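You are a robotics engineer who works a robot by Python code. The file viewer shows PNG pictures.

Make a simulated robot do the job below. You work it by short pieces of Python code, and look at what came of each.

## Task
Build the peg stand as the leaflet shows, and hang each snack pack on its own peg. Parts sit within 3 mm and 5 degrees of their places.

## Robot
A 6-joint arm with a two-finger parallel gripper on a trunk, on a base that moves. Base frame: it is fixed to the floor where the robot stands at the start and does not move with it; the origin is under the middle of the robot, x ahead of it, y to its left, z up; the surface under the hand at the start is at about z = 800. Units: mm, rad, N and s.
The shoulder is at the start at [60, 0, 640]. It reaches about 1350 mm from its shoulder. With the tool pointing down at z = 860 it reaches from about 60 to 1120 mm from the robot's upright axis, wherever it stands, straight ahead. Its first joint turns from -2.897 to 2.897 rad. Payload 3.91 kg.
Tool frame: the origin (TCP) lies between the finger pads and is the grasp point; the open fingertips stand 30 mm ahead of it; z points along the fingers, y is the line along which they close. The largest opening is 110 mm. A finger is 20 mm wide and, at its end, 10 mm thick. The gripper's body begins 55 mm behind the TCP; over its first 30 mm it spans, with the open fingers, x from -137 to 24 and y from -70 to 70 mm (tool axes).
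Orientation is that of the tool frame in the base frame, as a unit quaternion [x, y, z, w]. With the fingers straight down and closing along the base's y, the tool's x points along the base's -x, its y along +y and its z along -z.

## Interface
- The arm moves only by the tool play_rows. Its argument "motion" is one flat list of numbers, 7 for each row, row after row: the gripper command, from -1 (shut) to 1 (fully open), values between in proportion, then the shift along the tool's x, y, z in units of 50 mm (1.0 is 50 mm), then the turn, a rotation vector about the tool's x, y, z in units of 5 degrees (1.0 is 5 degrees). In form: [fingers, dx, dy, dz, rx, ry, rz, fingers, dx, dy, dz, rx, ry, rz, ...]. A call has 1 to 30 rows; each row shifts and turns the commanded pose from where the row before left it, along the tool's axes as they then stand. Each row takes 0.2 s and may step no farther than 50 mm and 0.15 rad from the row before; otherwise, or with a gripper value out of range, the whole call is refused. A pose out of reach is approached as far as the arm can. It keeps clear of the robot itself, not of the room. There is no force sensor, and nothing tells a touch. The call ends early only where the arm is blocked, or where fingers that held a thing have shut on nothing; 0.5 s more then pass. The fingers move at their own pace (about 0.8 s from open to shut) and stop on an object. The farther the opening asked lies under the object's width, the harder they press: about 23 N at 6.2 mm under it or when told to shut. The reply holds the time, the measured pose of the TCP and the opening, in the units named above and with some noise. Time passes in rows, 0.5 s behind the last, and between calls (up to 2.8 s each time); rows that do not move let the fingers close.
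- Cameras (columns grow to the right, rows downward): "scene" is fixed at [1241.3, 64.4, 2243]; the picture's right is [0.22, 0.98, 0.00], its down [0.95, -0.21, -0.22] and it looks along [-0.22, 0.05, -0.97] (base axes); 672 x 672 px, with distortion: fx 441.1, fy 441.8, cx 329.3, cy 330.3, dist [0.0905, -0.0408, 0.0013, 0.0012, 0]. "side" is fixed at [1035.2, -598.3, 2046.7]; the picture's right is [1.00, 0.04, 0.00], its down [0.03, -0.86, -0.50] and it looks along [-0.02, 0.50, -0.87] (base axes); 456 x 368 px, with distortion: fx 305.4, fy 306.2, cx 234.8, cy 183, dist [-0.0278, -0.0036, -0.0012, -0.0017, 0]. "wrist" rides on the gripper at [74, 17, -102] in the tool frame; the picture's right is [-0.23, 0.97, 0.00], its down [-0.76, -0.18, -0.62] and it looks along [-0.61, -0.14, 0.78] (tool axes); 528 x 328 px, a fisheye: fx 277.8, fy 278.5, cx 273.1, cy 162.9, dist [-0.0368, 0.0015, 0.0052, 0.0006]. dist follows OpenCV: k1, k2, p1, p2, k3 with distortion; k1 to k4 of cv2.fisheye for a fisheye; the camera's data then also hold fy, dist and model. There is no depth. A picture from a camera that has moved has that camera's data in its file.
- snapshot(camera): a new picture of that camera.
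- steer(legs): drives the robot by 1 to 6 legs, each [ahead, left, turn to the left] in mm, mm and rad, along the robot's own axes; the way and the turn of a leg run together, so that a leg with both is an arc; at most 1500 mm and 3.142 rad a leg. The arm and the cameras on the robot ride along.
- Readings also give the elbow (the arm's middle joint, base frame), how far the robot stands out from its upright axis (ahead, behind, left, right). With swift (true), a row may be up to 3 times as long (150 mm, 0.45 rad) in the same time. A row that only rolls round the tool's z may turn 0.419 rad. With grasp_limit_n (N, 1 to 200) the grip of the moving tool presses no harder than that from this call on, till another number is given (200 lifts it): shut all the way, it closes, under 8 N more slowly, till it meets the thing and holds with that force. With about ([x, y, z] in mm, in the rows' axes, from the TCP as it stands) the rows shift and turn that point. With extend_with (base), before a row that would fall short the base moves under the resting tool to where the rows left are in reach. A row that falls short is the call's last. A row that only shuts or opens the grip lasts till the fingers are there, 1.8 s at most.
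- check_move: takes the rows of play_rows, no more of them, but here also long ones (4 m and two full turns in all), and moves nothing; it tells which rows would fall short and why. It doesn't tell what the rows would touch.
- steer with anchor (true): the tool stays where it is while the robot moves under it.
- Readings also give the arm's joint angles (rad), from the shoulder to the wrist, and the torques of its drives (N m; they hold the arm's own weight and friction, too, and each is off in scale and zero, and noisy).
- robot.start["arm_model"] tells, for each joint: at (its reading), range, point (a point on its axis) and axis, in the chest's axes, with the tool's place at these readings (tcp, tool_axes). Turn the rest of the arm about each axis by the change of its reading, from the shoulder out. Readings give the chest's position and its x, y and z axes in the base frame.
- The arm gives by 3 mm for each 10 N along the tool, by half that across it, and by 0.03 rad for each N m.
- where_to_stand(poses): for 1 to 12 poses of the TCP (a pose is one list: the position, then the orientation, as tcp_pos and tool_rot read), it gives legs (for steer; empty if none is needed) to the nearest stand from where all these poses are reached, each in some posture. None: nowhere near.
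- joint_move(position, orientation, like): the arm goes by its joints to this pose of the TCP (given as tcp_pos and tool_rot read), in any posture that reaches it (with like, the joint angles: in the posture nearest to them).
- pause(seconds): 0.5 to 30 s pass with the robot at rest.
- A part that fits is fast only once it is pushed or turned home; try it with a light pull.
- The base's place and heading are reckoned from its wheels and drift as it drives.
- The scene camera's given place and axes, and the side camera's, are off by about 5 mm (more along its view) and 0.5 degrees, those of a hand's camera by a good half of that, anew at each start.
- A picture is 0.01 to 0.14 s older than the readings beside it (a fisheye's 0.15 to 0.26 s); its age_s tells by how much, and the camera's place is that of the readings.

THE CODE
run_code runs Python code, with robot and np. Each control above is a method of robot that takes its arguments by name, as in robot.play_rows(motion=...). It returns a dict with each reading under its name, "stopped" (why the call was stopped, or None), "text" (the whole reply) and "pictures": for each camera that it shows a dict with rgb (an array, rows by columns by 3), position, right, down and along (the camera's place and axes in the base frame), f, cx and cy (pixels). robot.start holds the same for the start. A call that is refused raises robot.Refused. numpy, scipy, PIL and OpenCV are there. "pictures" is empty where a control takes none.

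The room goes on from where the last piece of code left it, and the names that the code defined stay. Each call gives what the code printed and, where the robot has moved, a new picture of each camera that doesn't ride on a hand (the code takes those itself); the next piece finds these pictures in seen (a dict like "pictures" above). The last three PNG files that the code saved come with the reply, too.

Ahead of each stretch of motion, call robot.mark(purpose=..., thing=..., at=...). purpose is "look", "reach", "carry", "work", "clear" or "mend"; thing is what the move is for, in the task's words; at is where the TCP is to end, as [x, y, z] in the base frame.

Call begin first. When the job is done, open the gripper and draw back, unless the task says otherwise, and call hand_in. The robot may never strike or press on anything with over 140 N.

Request:
begin()

```text
The code runs in /workdir/runs/start0.
time_s: 0.0
tcp_pos: [573.5, 159.1, 1079.9]
tool_rot: [0.0, 1.0, 0.0, 0.0]
gripper_width: 110.0
joint angles: [-0.3, -0.101, 0.0, 1.66, 0.0, 1.58, 0.298]
joint torques: [-0.11, -20.56, -1.65, -22.11, 0.17, 0.13, 0.33]
elbow: [48.6, -2.5, 1231.7]
robot x, y, heading: [0.1, 0.4, 0.003]
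stands out: [712.0, 305.0, 305.0, 305.0]
chest position: [61.7, 1.2, 638.9]
chest axes: [[1.0, 0.0, -0.0025], [0.0, 1.0, -0.0005], [0.0025, 0.0005, 1.0]]
at 0 s; pictures: scene, side
```

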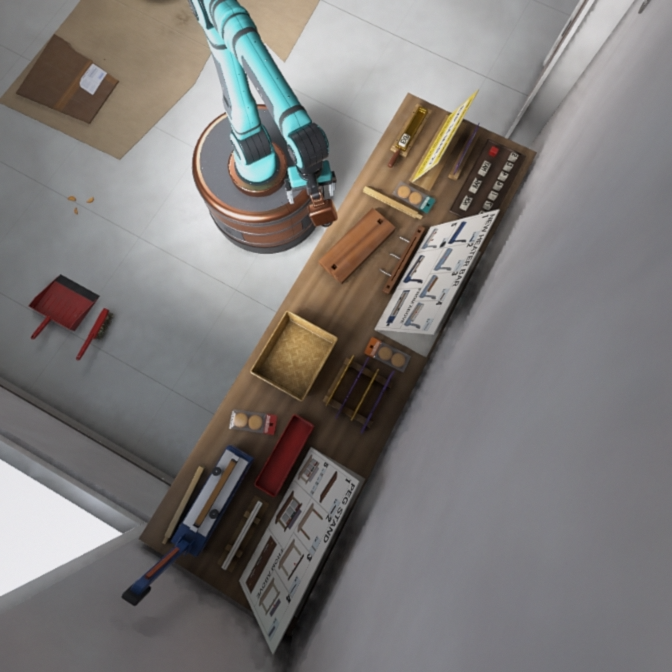

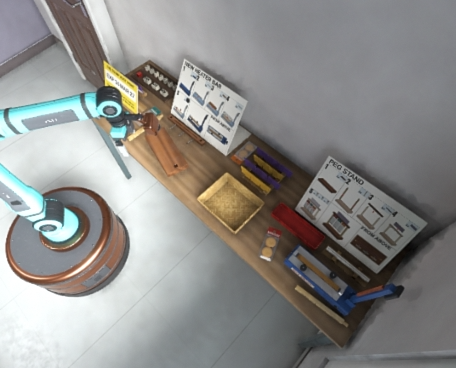

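```python
from PIL import Image
import cv2
print(robot.start.keys())
print(robot.start['arm_model'])
for k,v in robot.start['pictures'].items():
    print(k,{a:b for a,b in v.items() if a!='rgb'})
w=robot.snapshot(camera='wrist')
print(w.keys(), w['text'])
p=w['pictures']['wrist']
print({a:b for a,b in p.items() if a!='rgb'})
def save(rgb,name,box=None,s=1):
    im=Image.fromarray(rgb)
    if box: im=im.crop(box)
    im=im.resize((int(im.width*s),int(im.height*s)),Image.BICUBIC)
    im.save(name)
save(p['rgb'],'w.png',s=2)
sc=robot.start['pictures']['scene']['rgb']; sd=robot.start['pictures']['side']['rgb']
save(sc,'a.png',(220,430,380,665),5)
save(sd,'b.png',(280,140,440,290),7)
```

```text
dict_keys(['stopped', 'text', 'time_s', 'tcp_pos', 'tool_rot', 'gripper_width', 'joint angles', 'joint torques', 'elbow', 'robot x, y, heading', 'stands out', 'chest position', 'chest axes', 'pictures', 'arm_model'])
{'at': [-0.29932, -0.10053, 0.0, 1.66051, -0.00017, 1.57987, 0.29932], 'range': [[-2.86234, 2.86234], [-1.46608, 2.05949], [0.0, 0.0], [0.03491, 2.56563], [-2.86234, 2.86234], [-2.00713, 2.00713], [-3.00197, 3.00197]], 'point': [[-1.2, -0.2, -149.3], [-1.6, -0.3, 0.7], [-19.1, -5.6, 177.6], [-15.9, -4.6, 595.1], [150.8, 46.9, 643.7], [506.3, 156.7, 648.6], [506.6, 156.7, 578.6]], 'axis': [[0.0025, 0.0005, -1.0], [-0.2949, 0.9555, -0.0003], [0.0, 0.0, 0.0], [-0.2949, 0.9555, -0.0003], [0.9554, 0.2949, 0.0133], [-0.2949, 0.9555, -0.0004], [0.0042, 0.0009, -1.0]], 'slides': [False, False, False, False, False, False, False], 'tcp': [507.2, 156.8, 443.6], 'tool_axes': [[-1.0, -0.0001, -0.0042], [-0.0001, 1.0, 0.0009], [0.0042, 0.0009, -1.0]]}
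scene {'position': array([1241.3,   64.4, 2243. ]), 'right': array([0.2159, 0.9764, 0.    ]), 'down': array([ 0.9515, -0.2104, -0.2244]), 'along': array([-0.2191,  0.0484, -0.9745]), 'f': 441.1, 'cx': 329.3, 'cy': 330.3, 'fy': 441.8, 'dist': array([ 0.0905, -0.0408,  0.0013,  0.0012,  0.    ]), 'model': 'radial', 'age_s': 0.017}
wrist {'position': array([ 499.1,  176.1, 1181.4]), 'right': array([ 2.267e-01,  9.740e-01, -9.000e-04]), 'down': array([ 0.7621, -0.1768,  0.6229]), 'along': array([ 0.6065, -0.1419, -0.7823]), 'f': 277.8, 'cx': 273.1, 'cy': 162.9, 'fy': 278.5, 'dist': array([-0.0368,  0.0015,  0.0052,  0.0006]), 'model': 'fisheye', 'age_s': 0.215}
side {'position': array([1035.2, -598.3, 2046.7]), 'right': array([0.9993, 0.0375, 0.    ]), 'down': array([ 0.0325, -0.8649, -0.5008]), 'along': array([-0.0188,  0.5005, -0.8655]), 'f': 305.4, 'cx': 234.8, 'cy': 183.0, 'fy': 306.2, 'dist': array([-0.0278, -0.0036, -0.0012, -0.0017,  0.    ]), 'model': 'radial', 'age_s': 0.02}
dict_keys(['stopped', 'text', 'taken', 'pictures']) taken
{'position': array([ 499.1,  176.1, 1181.4]), 'right': array([ 2.267e-01,  9.740e-01, -9.000e-04]), 'down': array([ 0.7621, -0.1768,  0.6229]), 'along': array([ 0.6065, -0.1419, -0.7823]), 'f': 277.8, 'cx': 273.1, 'cy': 162.9, 'fy': 278.5, 'dist': array([-0.0368,  0.0015,  0.0052,  0.0006]), 'model': 'fisheye', 'age_s': 0.215}
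at 0 s; pictures: w.png, a.png, b.png
```

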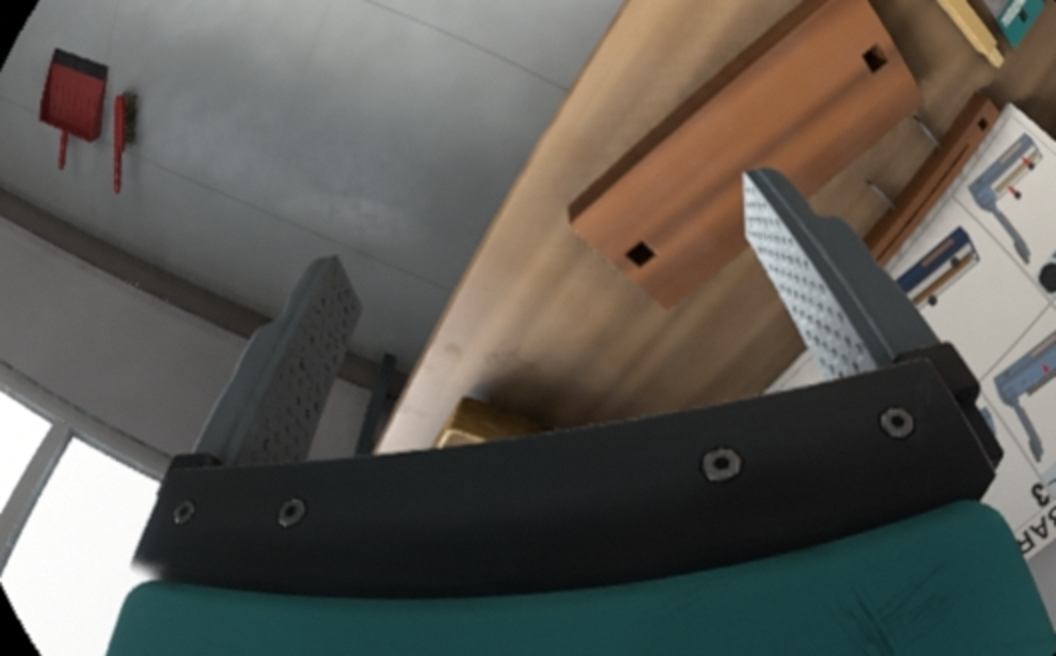

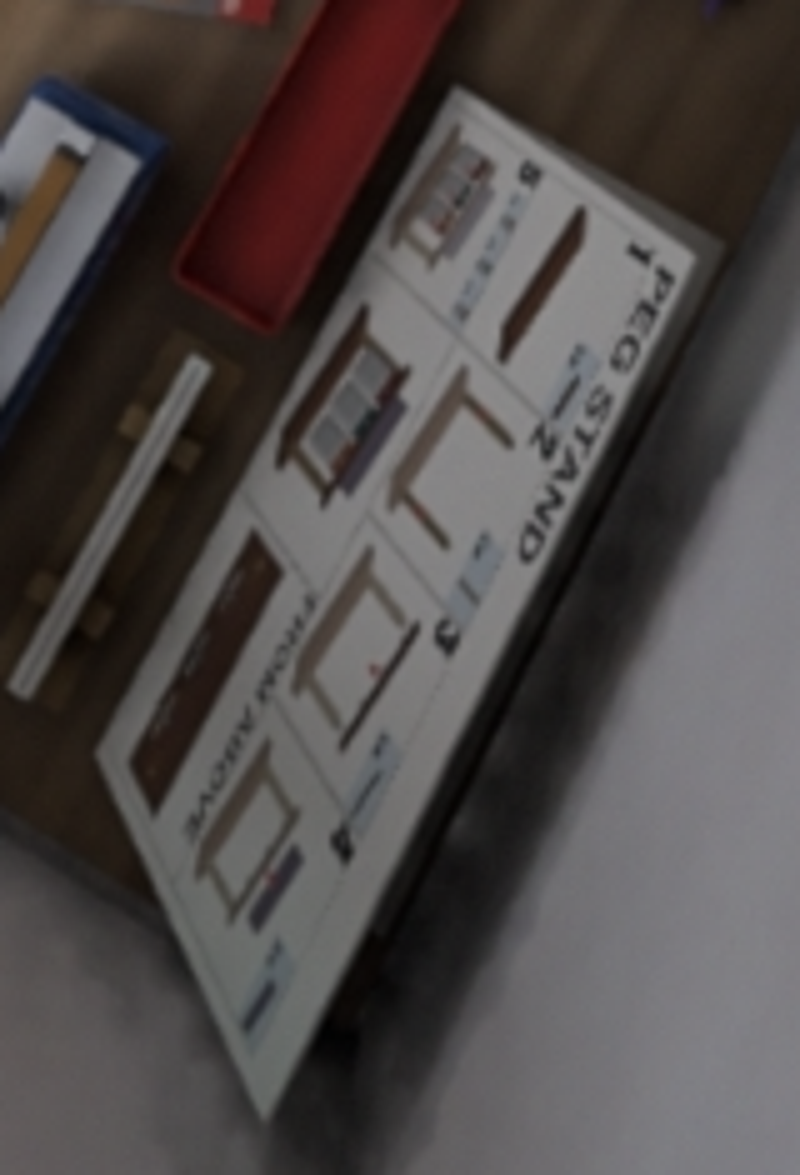

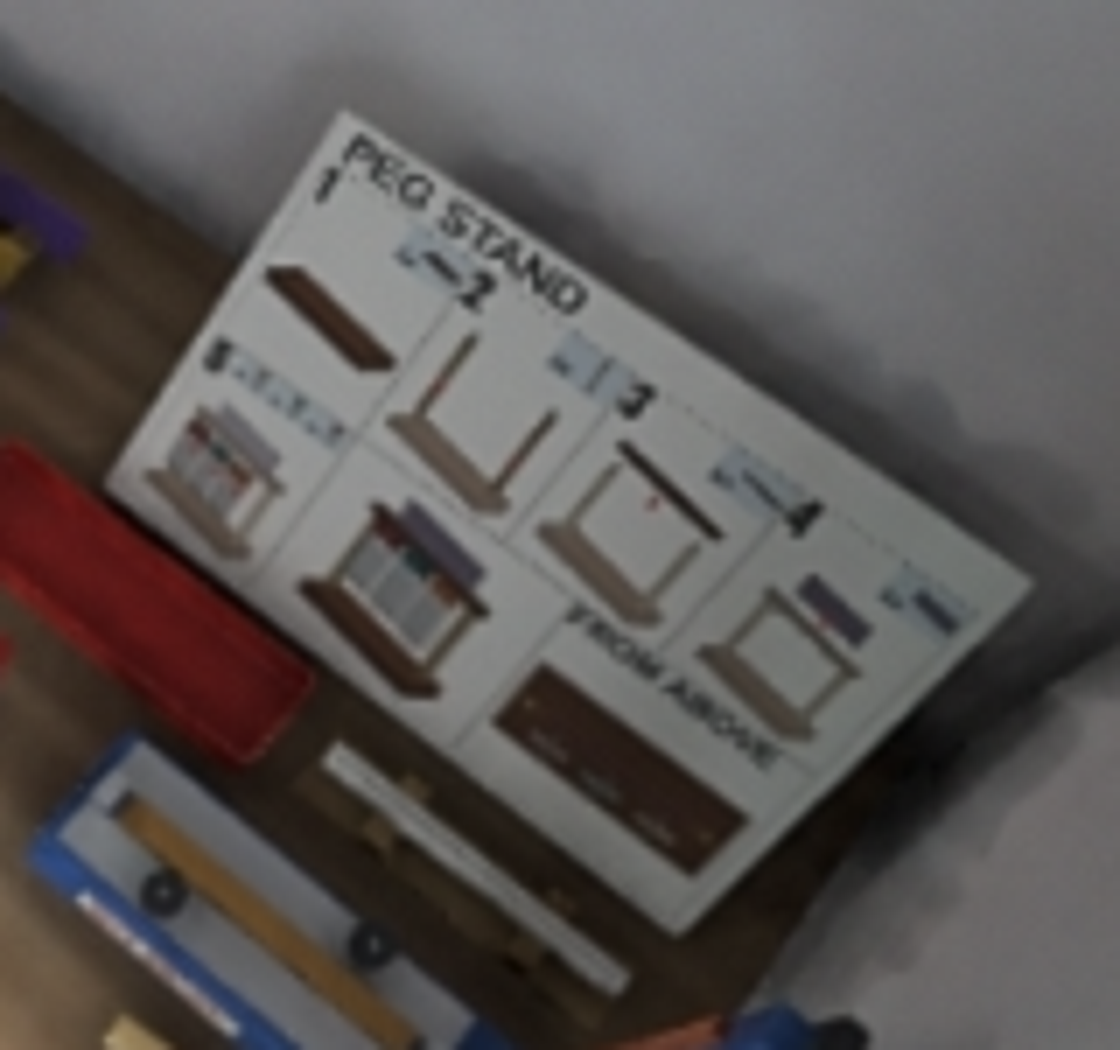

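```python
from scipy.spatial.transform import Rotation as Rot
np.set_printoptions(precision=1,suppress=True,linewidth=150)
def snap(cam,n=1):
    ims=[];ps=[]
    for i in range(n):
        p=robot.snapshot(camera=cam)['pictures'][cam]
        ims.append(p['rgb'].astype(float));ps.append(p)
    p=dict(p); p['rgbf']=np.mean(ims,0); p['rgb']=np.clip(p['rgbf']+.5,0,255).astype(np.uint8)
    for k in ['position','right','down','along']:
        p[k]=np.mean([q[k] for q in ps],0)
    return p
def Kof(p): return np.array([[p['f'],0,p['cx']],[0,p['fy'],p['cy']],[0,0,1.]])
def Rof(p): return np.array([p['right'],p['down'],p['along']])
def proj(p,P):
    P=np.asarray(P,float); sh=P.shape[:-1]
    c=(P.reshape(-1,3)-p['position'])@Rof(p).T
    d=p['dist']
    if p['model']=='fisheye':
        r=np.hypot(c[:,0],c[:,1]); th=np.arctan2(r,c[:,2])
        td=th*(1+d[0]*th**2+d[1]*th**4+d[2]*th**6+d[3]*th**8)
        x=td*c[:,0]/np.maximum(r,1e-9); y=td*c[:,1]/np.maximum(r,1e-9)
    else:
        a=c[:,0]/c[:,2]; b=c[:,1]/c[:,2]; r2=a*a+b*b
        k=1+d[0]*r2+d[1]*r2**2+d[4]*r2**3
        x=a*k+2*d[2]*a*b+d[3]*(r2+2*a*a); y=b*k+d[2]*(r2+2*b*b)+2*d[3]*a*b
    return np.stack([p['f']*x+p['cx'],p['fy']*y+p['cy']],-1).reshape(sh+(2,))
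def ray(p,uv):
    uv=np.asarray(uv,float).reshape(-1,1,2)
    if p['model']=='fisheye':
        n=cv2.fisheye.undistortPoints(uv,Kof(p),np.array(p['dist'])).reshape(-1,2)
    else:
        n=cv2.undistortPoints(uv,Kof(p),np.array(p['dist'])).reshape(-1,2)
    d=np.c_[n,np.ones(len(n))]@Rof(p)
    return d/np.linalg.norm(d,axis=1,keepdims=True)
def onz(p,uv,z):
    d=ray(p,uv); t=(z-p['position'][2])/d[:,2]
    return np.squeeze(p['position']+d*t[:,None])
def tri(obs):
    A=np.zeros((3,3));b=np.zeros(3)
    for p,uv in obs:
        d=ray(p,uv)[0];M=np.eye(3)-np.outer(d,d);A+=M;b+=M@p['position']
    X=np.linalg.solve(A,b)
    return X,[np.round(proj(p,X)-uv,1) for p,uv in obs]
def plane(p,O,U,V,ur,vr,s,gain=1,gamma=1):
    us=np.arange(ur[0],ur[1],1/s); vs=np.arange(vr[1],vr[0],-1/s)
    P=np.asarray(O)+us[None,:,None]*np.asarray(U)+vs[:,None,None]*np.asarray(V)
    m=proj(p,P).astype(np.float32)
    src=p['rgbf'].astype(np.float32) if 'rgbf' in p else p['rgb'].astype(np.float32)
    im=cv2.remap(src,m[...,0],m[...,1],cv2.INTER_CUBIC)
    return (255*np.clip(im*gain/255,0,1)**gamma).astype(np.uint8)
SC=snap('scene',12); SD=snap('side',12); W0=snap('wrist',8)
print(onz(SC,[(409,93),(139,541),(535,151)],800))
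save(SC['rgb'],'a.png',(300,80,550,330),5)
save(SC['rgb'],'b.png',(220,290,440,480),6)
save(SD['rgb'],'c.png',(90,50,320,270),6)
```

```text
[[  94.1  622.1  800. ]
 [1416.2 -549.4  800. ]
 [ 430.9 1000.1  800. ]]
at 0 s; pictures: a.png, b.png, c.png
```

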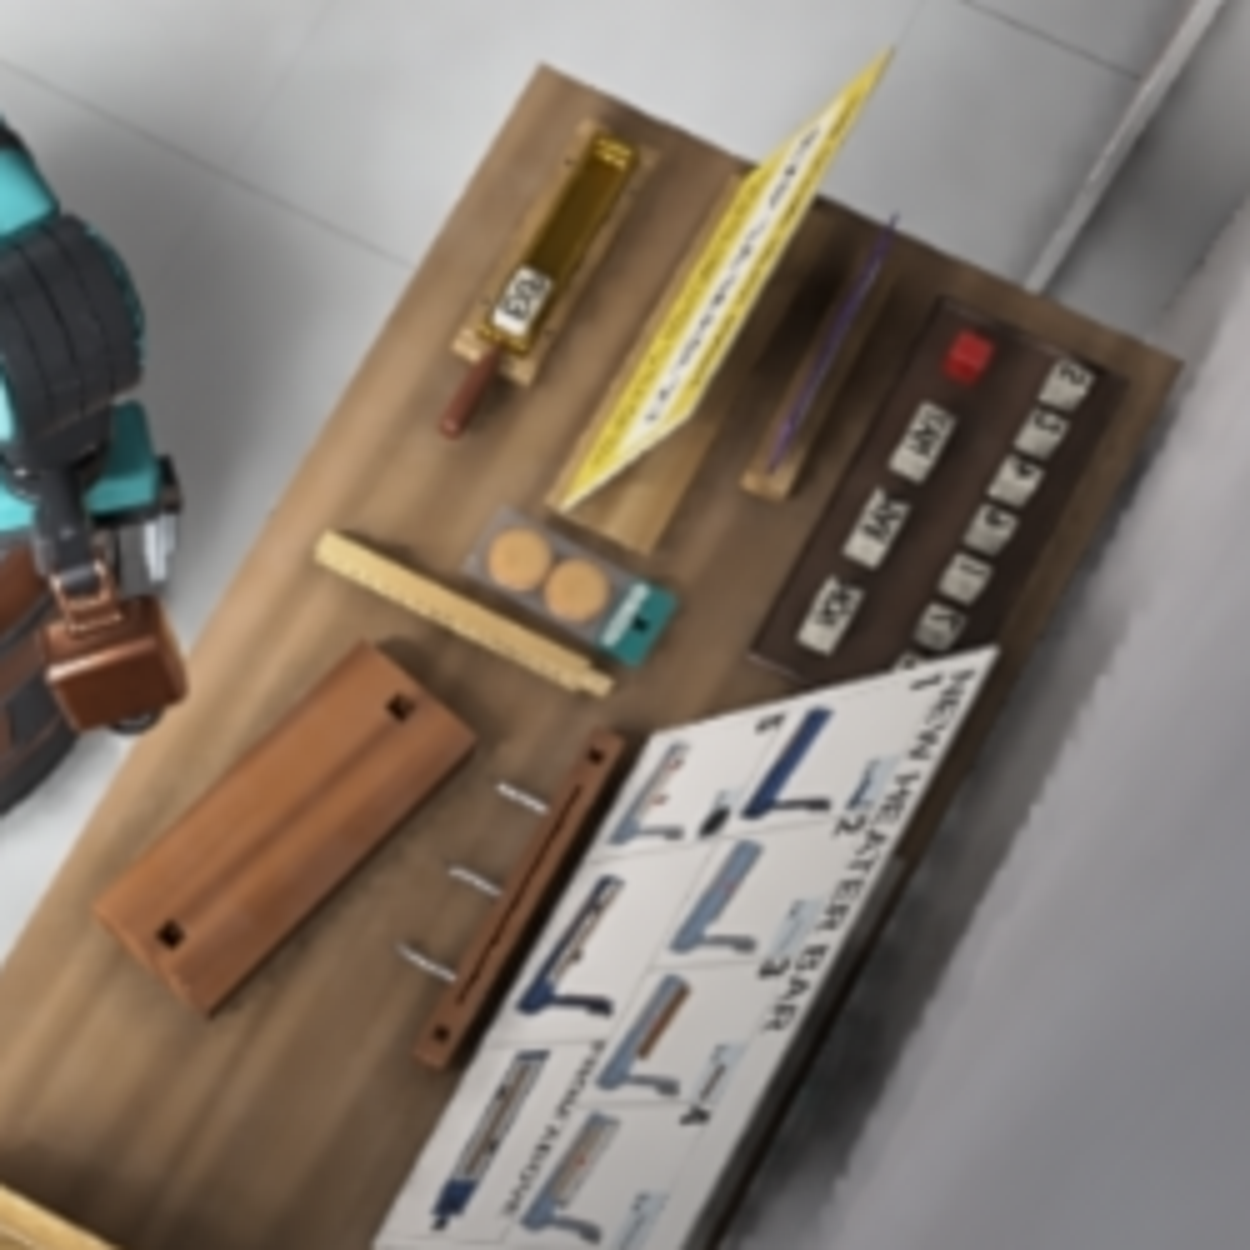

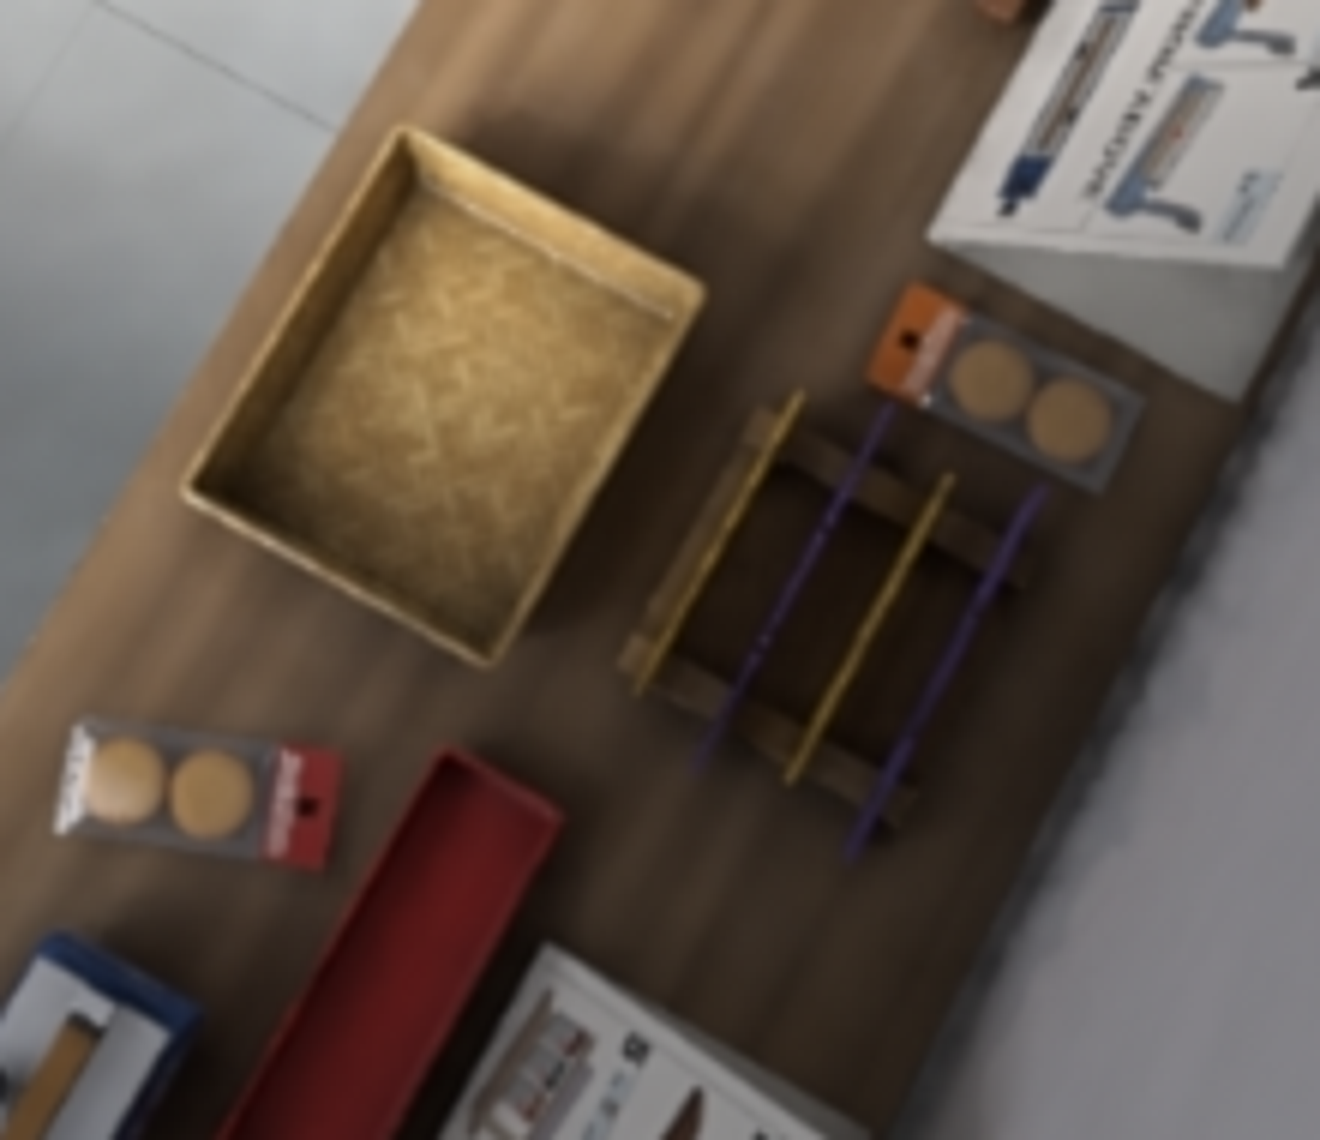

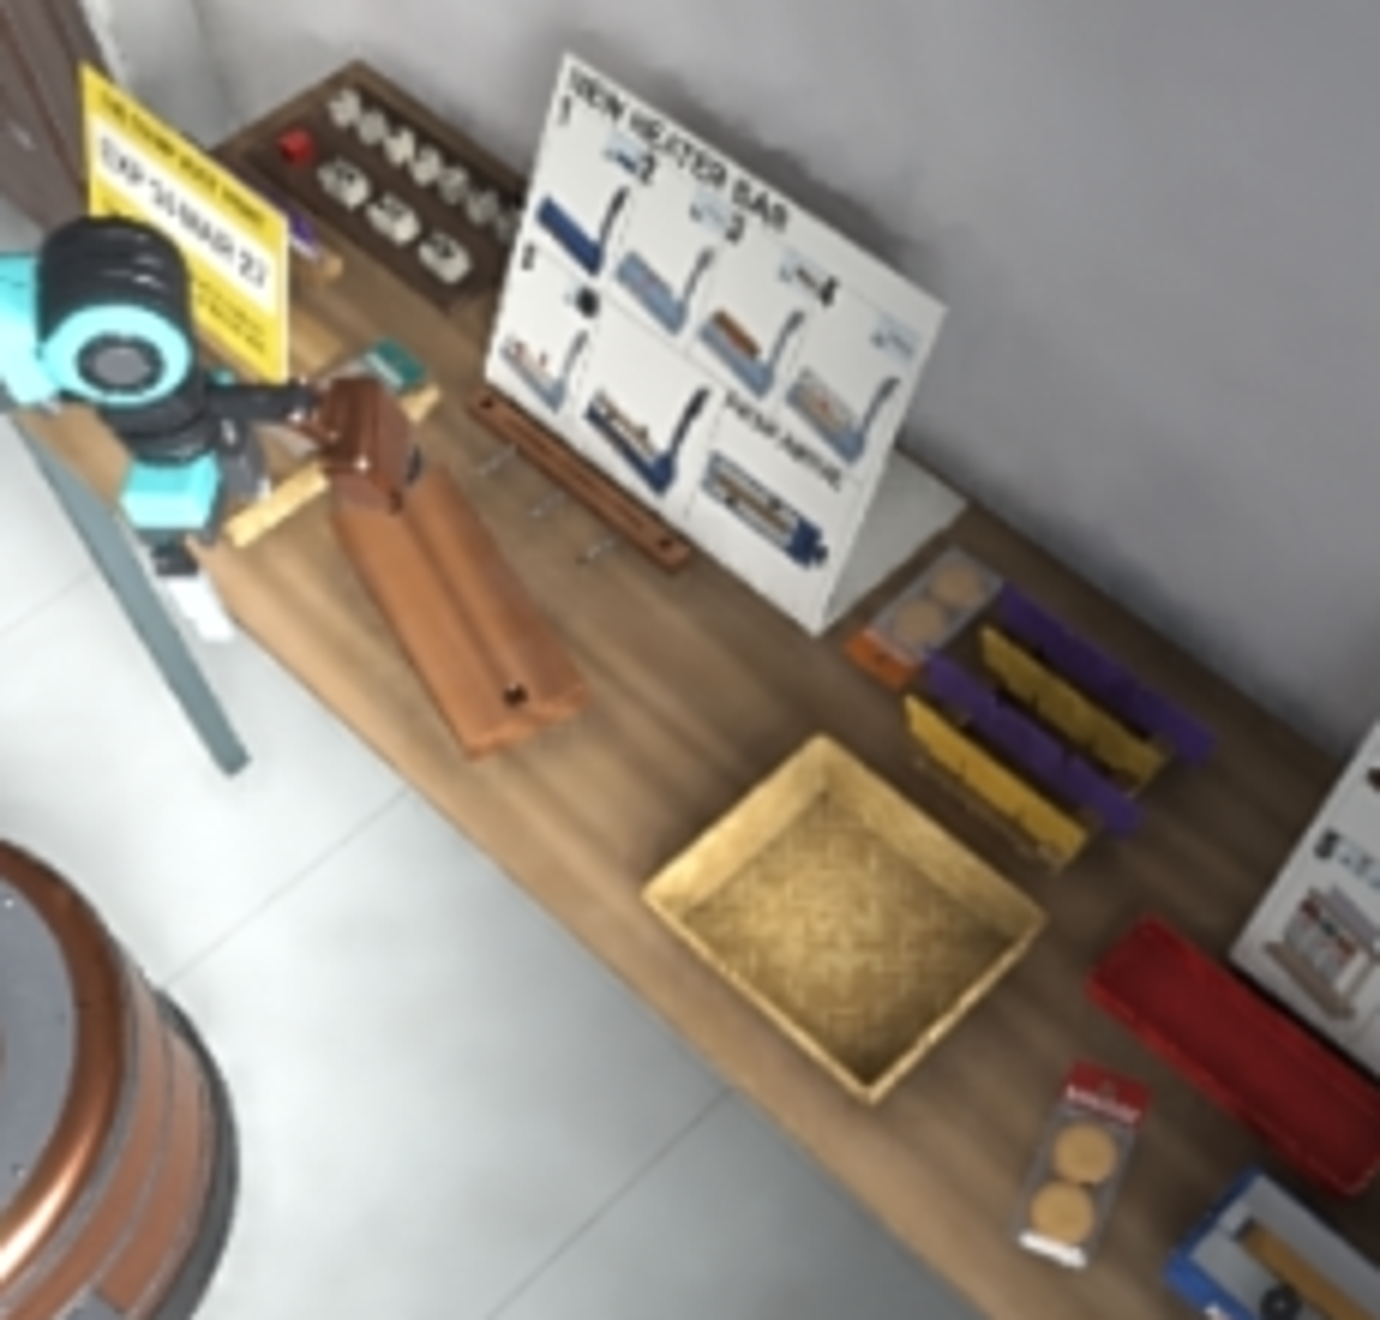

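```python
TO=np.array([94.1,622.1,0]); TU=np.array([1416.2-94.1,-549.4-622.1,0]); TU/=np.linalg.norm(TU); Z=np.array([0,0,1.]); TV=np.cross(Z,TU)
def T2B(u,v,z): return TO+u*TU+v*TV+z*Z
def B2T(P): 
    P=np.asarray(P)-TO; return np.stack([P@TU,P@TV,P@Z],-1)
def cr(box,s,x,y): return (box[0]+(x+.5)/s-.5, box[1]+(y+.5)/s-.5)
ba=(220,430);bb=(280,140)
cs=[]
for a,b in [((695,257),(345,110)),((265,1120),(1033,580)),((97,757),(680,937)),((457,87),(105,487))]:
    X,e=tri([(SC,cr(ba,5,*a)),(SD,cr(bb,7,*b))]);print(X,B2T(X),e);cs.append(X)
cs=np.array(cs)
LU=cs[2]-cs[3];L=np.linalg.norm(LU);LU/=L;LV=cs[0]-cs[3];H=np.linalg.norm(LV);LV/=H
print(L,H)
i1=plane(SC,cs[3],LU,LV,(-10,L+10),(-10,H+10),3,gain=1.8)
i2=plane(SD,cs[3],LU,LV,(-10,L+10),(-10,H+10),3,gain=1.8)
save(i1,'a.png');save(i2,'b.png')
def grid(im,ur,vr,s,step=50):
    im=im.copy()
    for u in np.arange(np.ceil(ur[0]/step)*step,ur[1],step):
        x=int(round((u-ur[0])*s)); cv2.putText(im,'%g'%u,(x+2,12),0,0.4,(0,255,0),1)
        for v in np.arange(np.ceil(vr[0]/step)*step,vr[1],step):
            y=int(round((vr[1]-v)*s)); cv2.drawMarker(im,(x,y),(0,255,0),cv2.MARKER_CROSS,5,1)
    for v in np.arange(np.ceil(vr[0]/step)*step,vr[1],step):
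        y=int(round((vr[1]-v)*s)); cv2.putText(im,'%g'%v,(2,y-2),0,0.4,(0,255,0),1)
    return im
def top(p,z,ur,vr,s,step=50,**k):
    return grid(plane(p,TO+z*Z,TU,TV,ur,vr,s,**k),ur,vr,s,step)
save(top(SC,800,(-100,2000),(-750,650),0.9,100,gamma=.7),'c.png')
print(B2T([0,0,0]),np.degrees(np.arctan2(TU[1],TU[0])))
```

```text
[1375.1  109.6 1065.3] [1298.7  466.  1065.3] [array([-0.2,  1.7]), array([-1. , -0.3])]
[1685.1 -166.8 1071.3] [1714.   464.7 1071.3] [array([-0.6,  2.5]), array([-1.5, -0.3])]
[1589.9 -280.8  811.6] [1718.3  316.2  811.6] [array([-0.7,  2.5]), array([-1.6, -0.5])]
[1276.5   -3.   803.5] [1299.5  316.3  803.5] [array([-0.2,  1.8]), array([-1.2, -0.4])]
418.90074474064915 301.50164919266723
[ 342.1 -528.     0. ] -41.54384177327534
at 0 s; pictures: a.png, b.png, c.png
```

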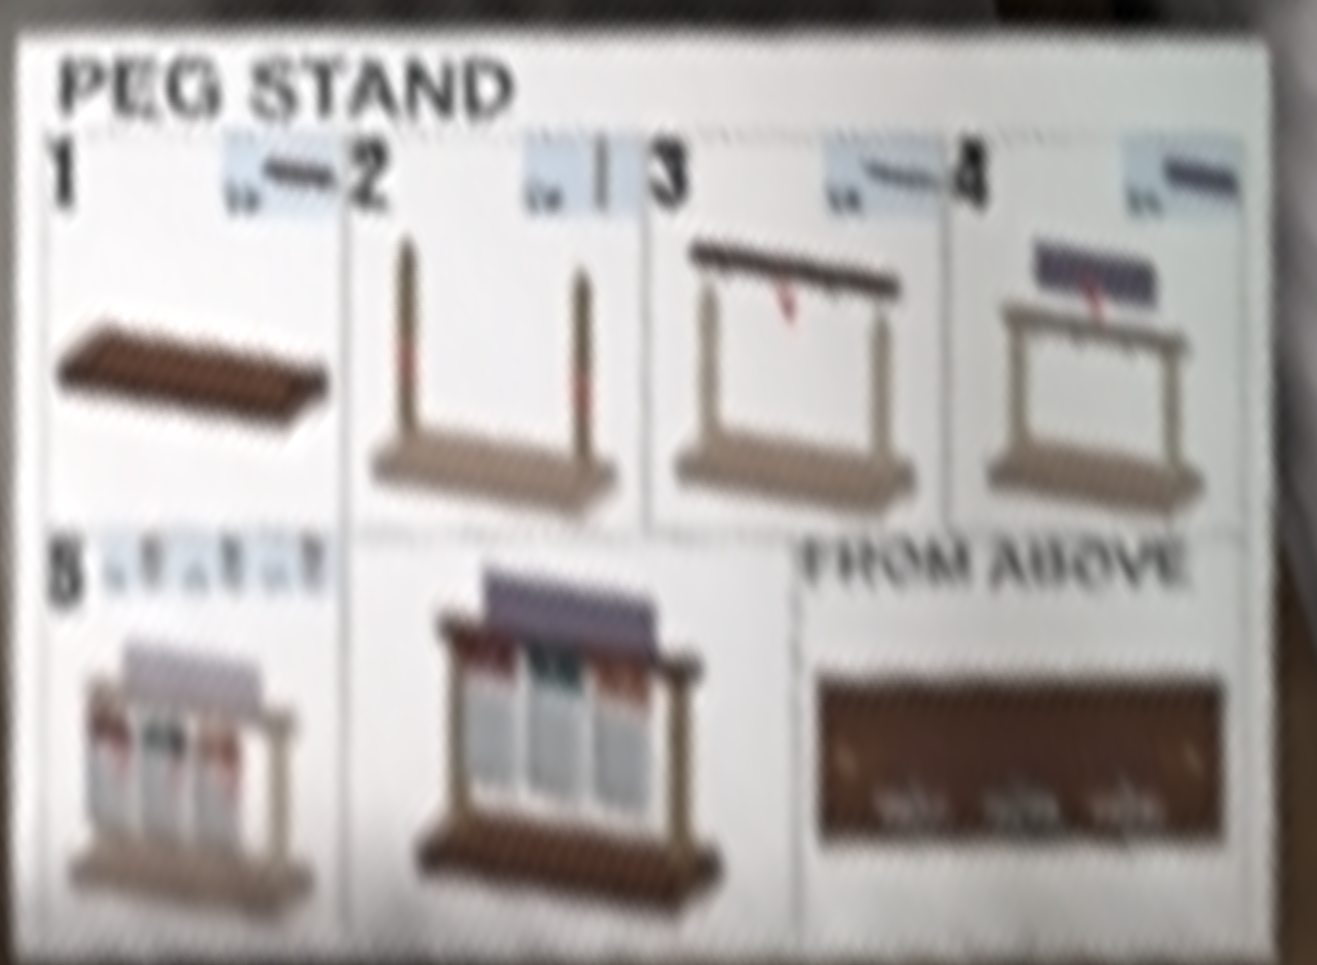

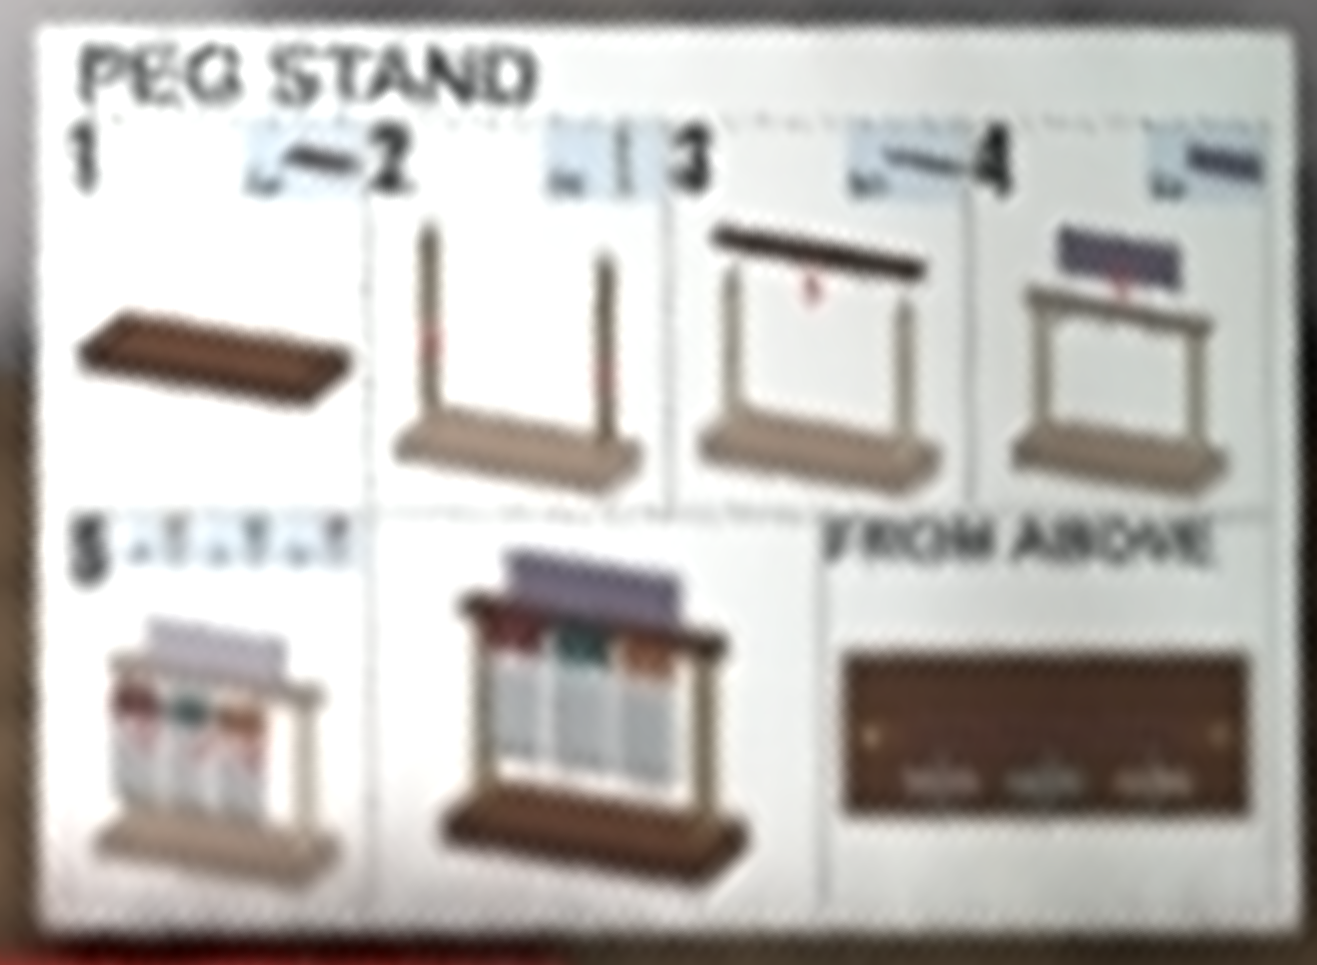

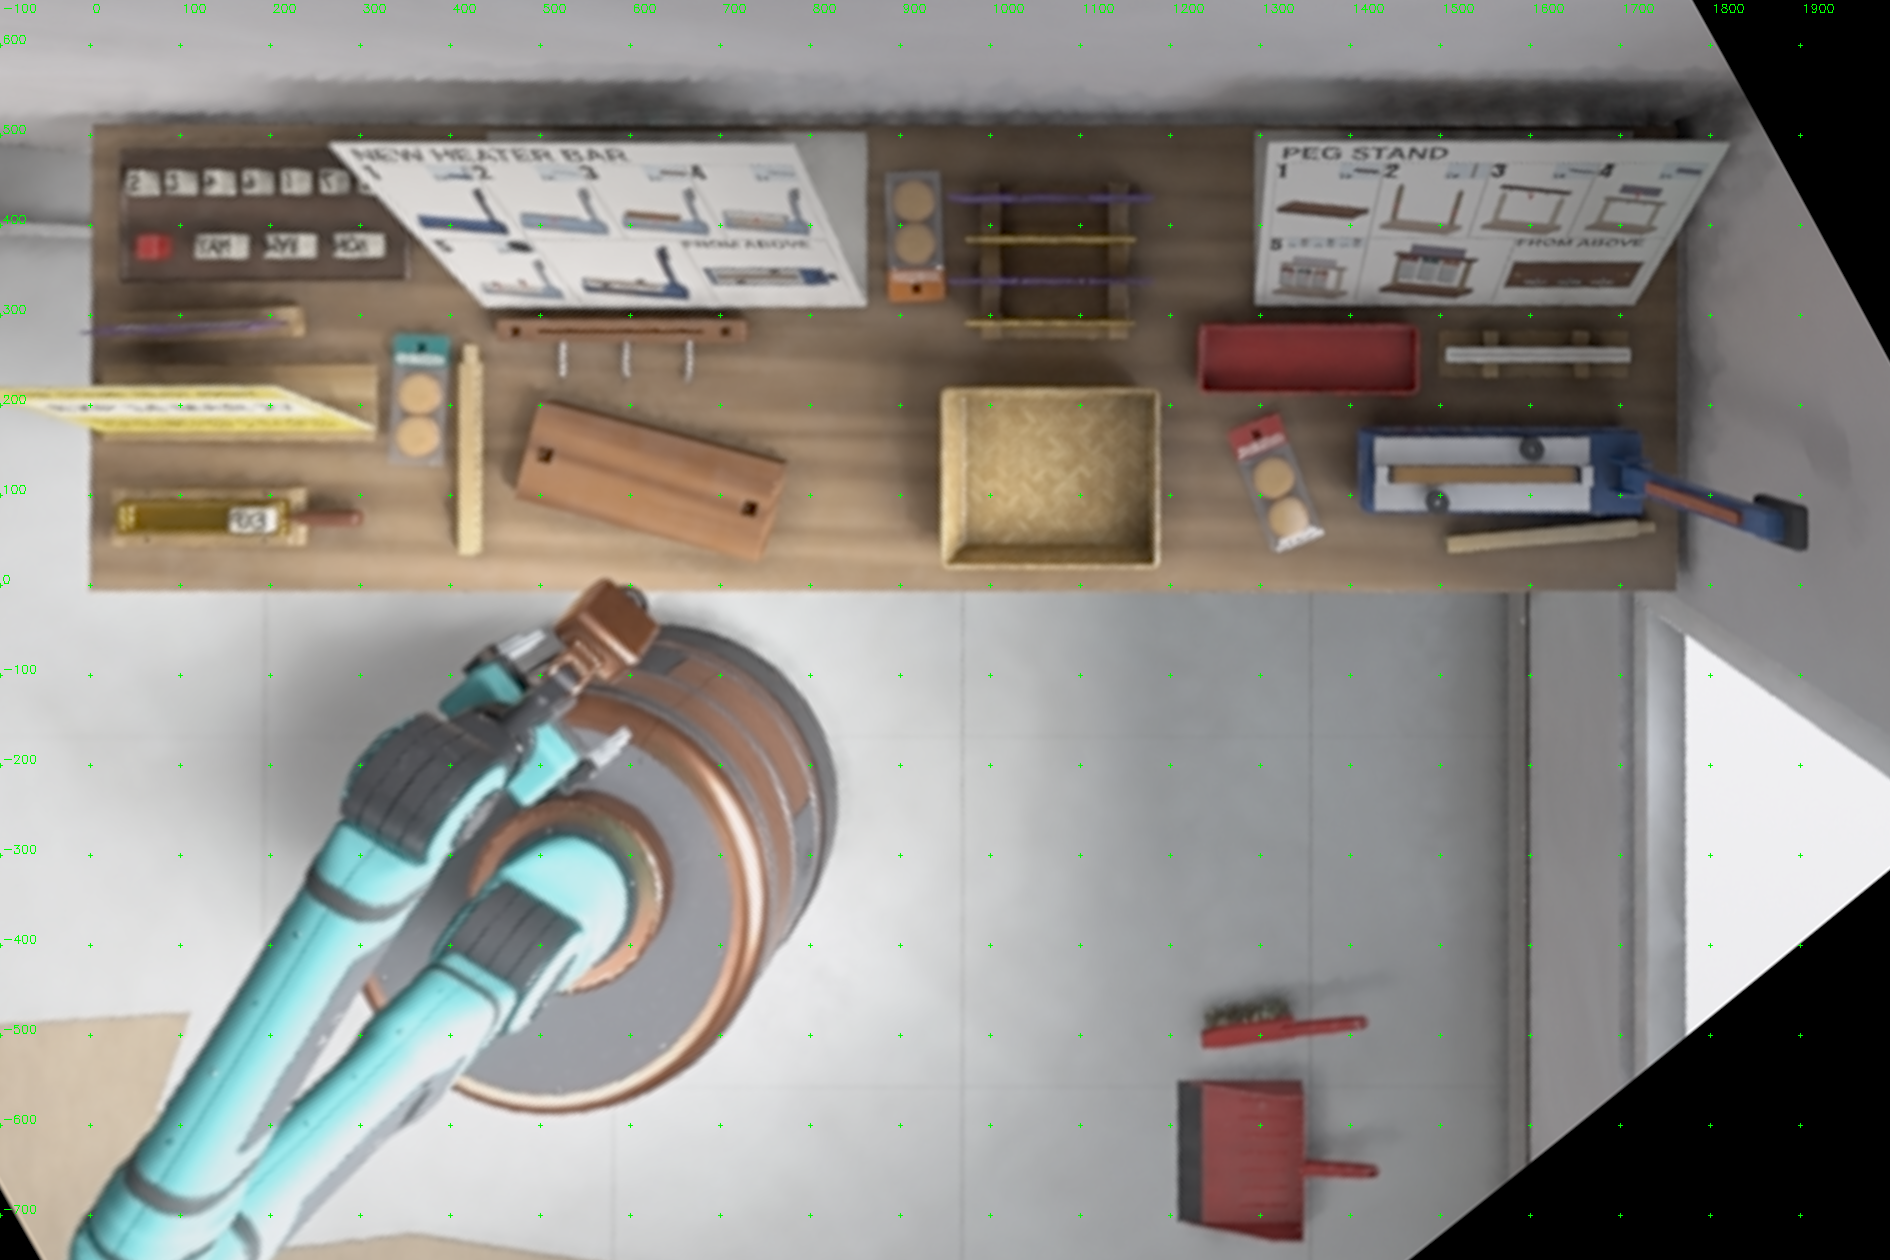

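```python
save(W0['rgb'],'a.png',(270,0,528,180),6)
save(top(SC,800,(-100,820),(-20,420),2,50,gamma=.7),'b.png')
save(np.clip(SD['rgbf']*1.3,0,255).astype(np.uint8),'c.png',(250,210,420,368),8)
```

```text
at 0 s; pictures: a.png, b.png, c.png
```

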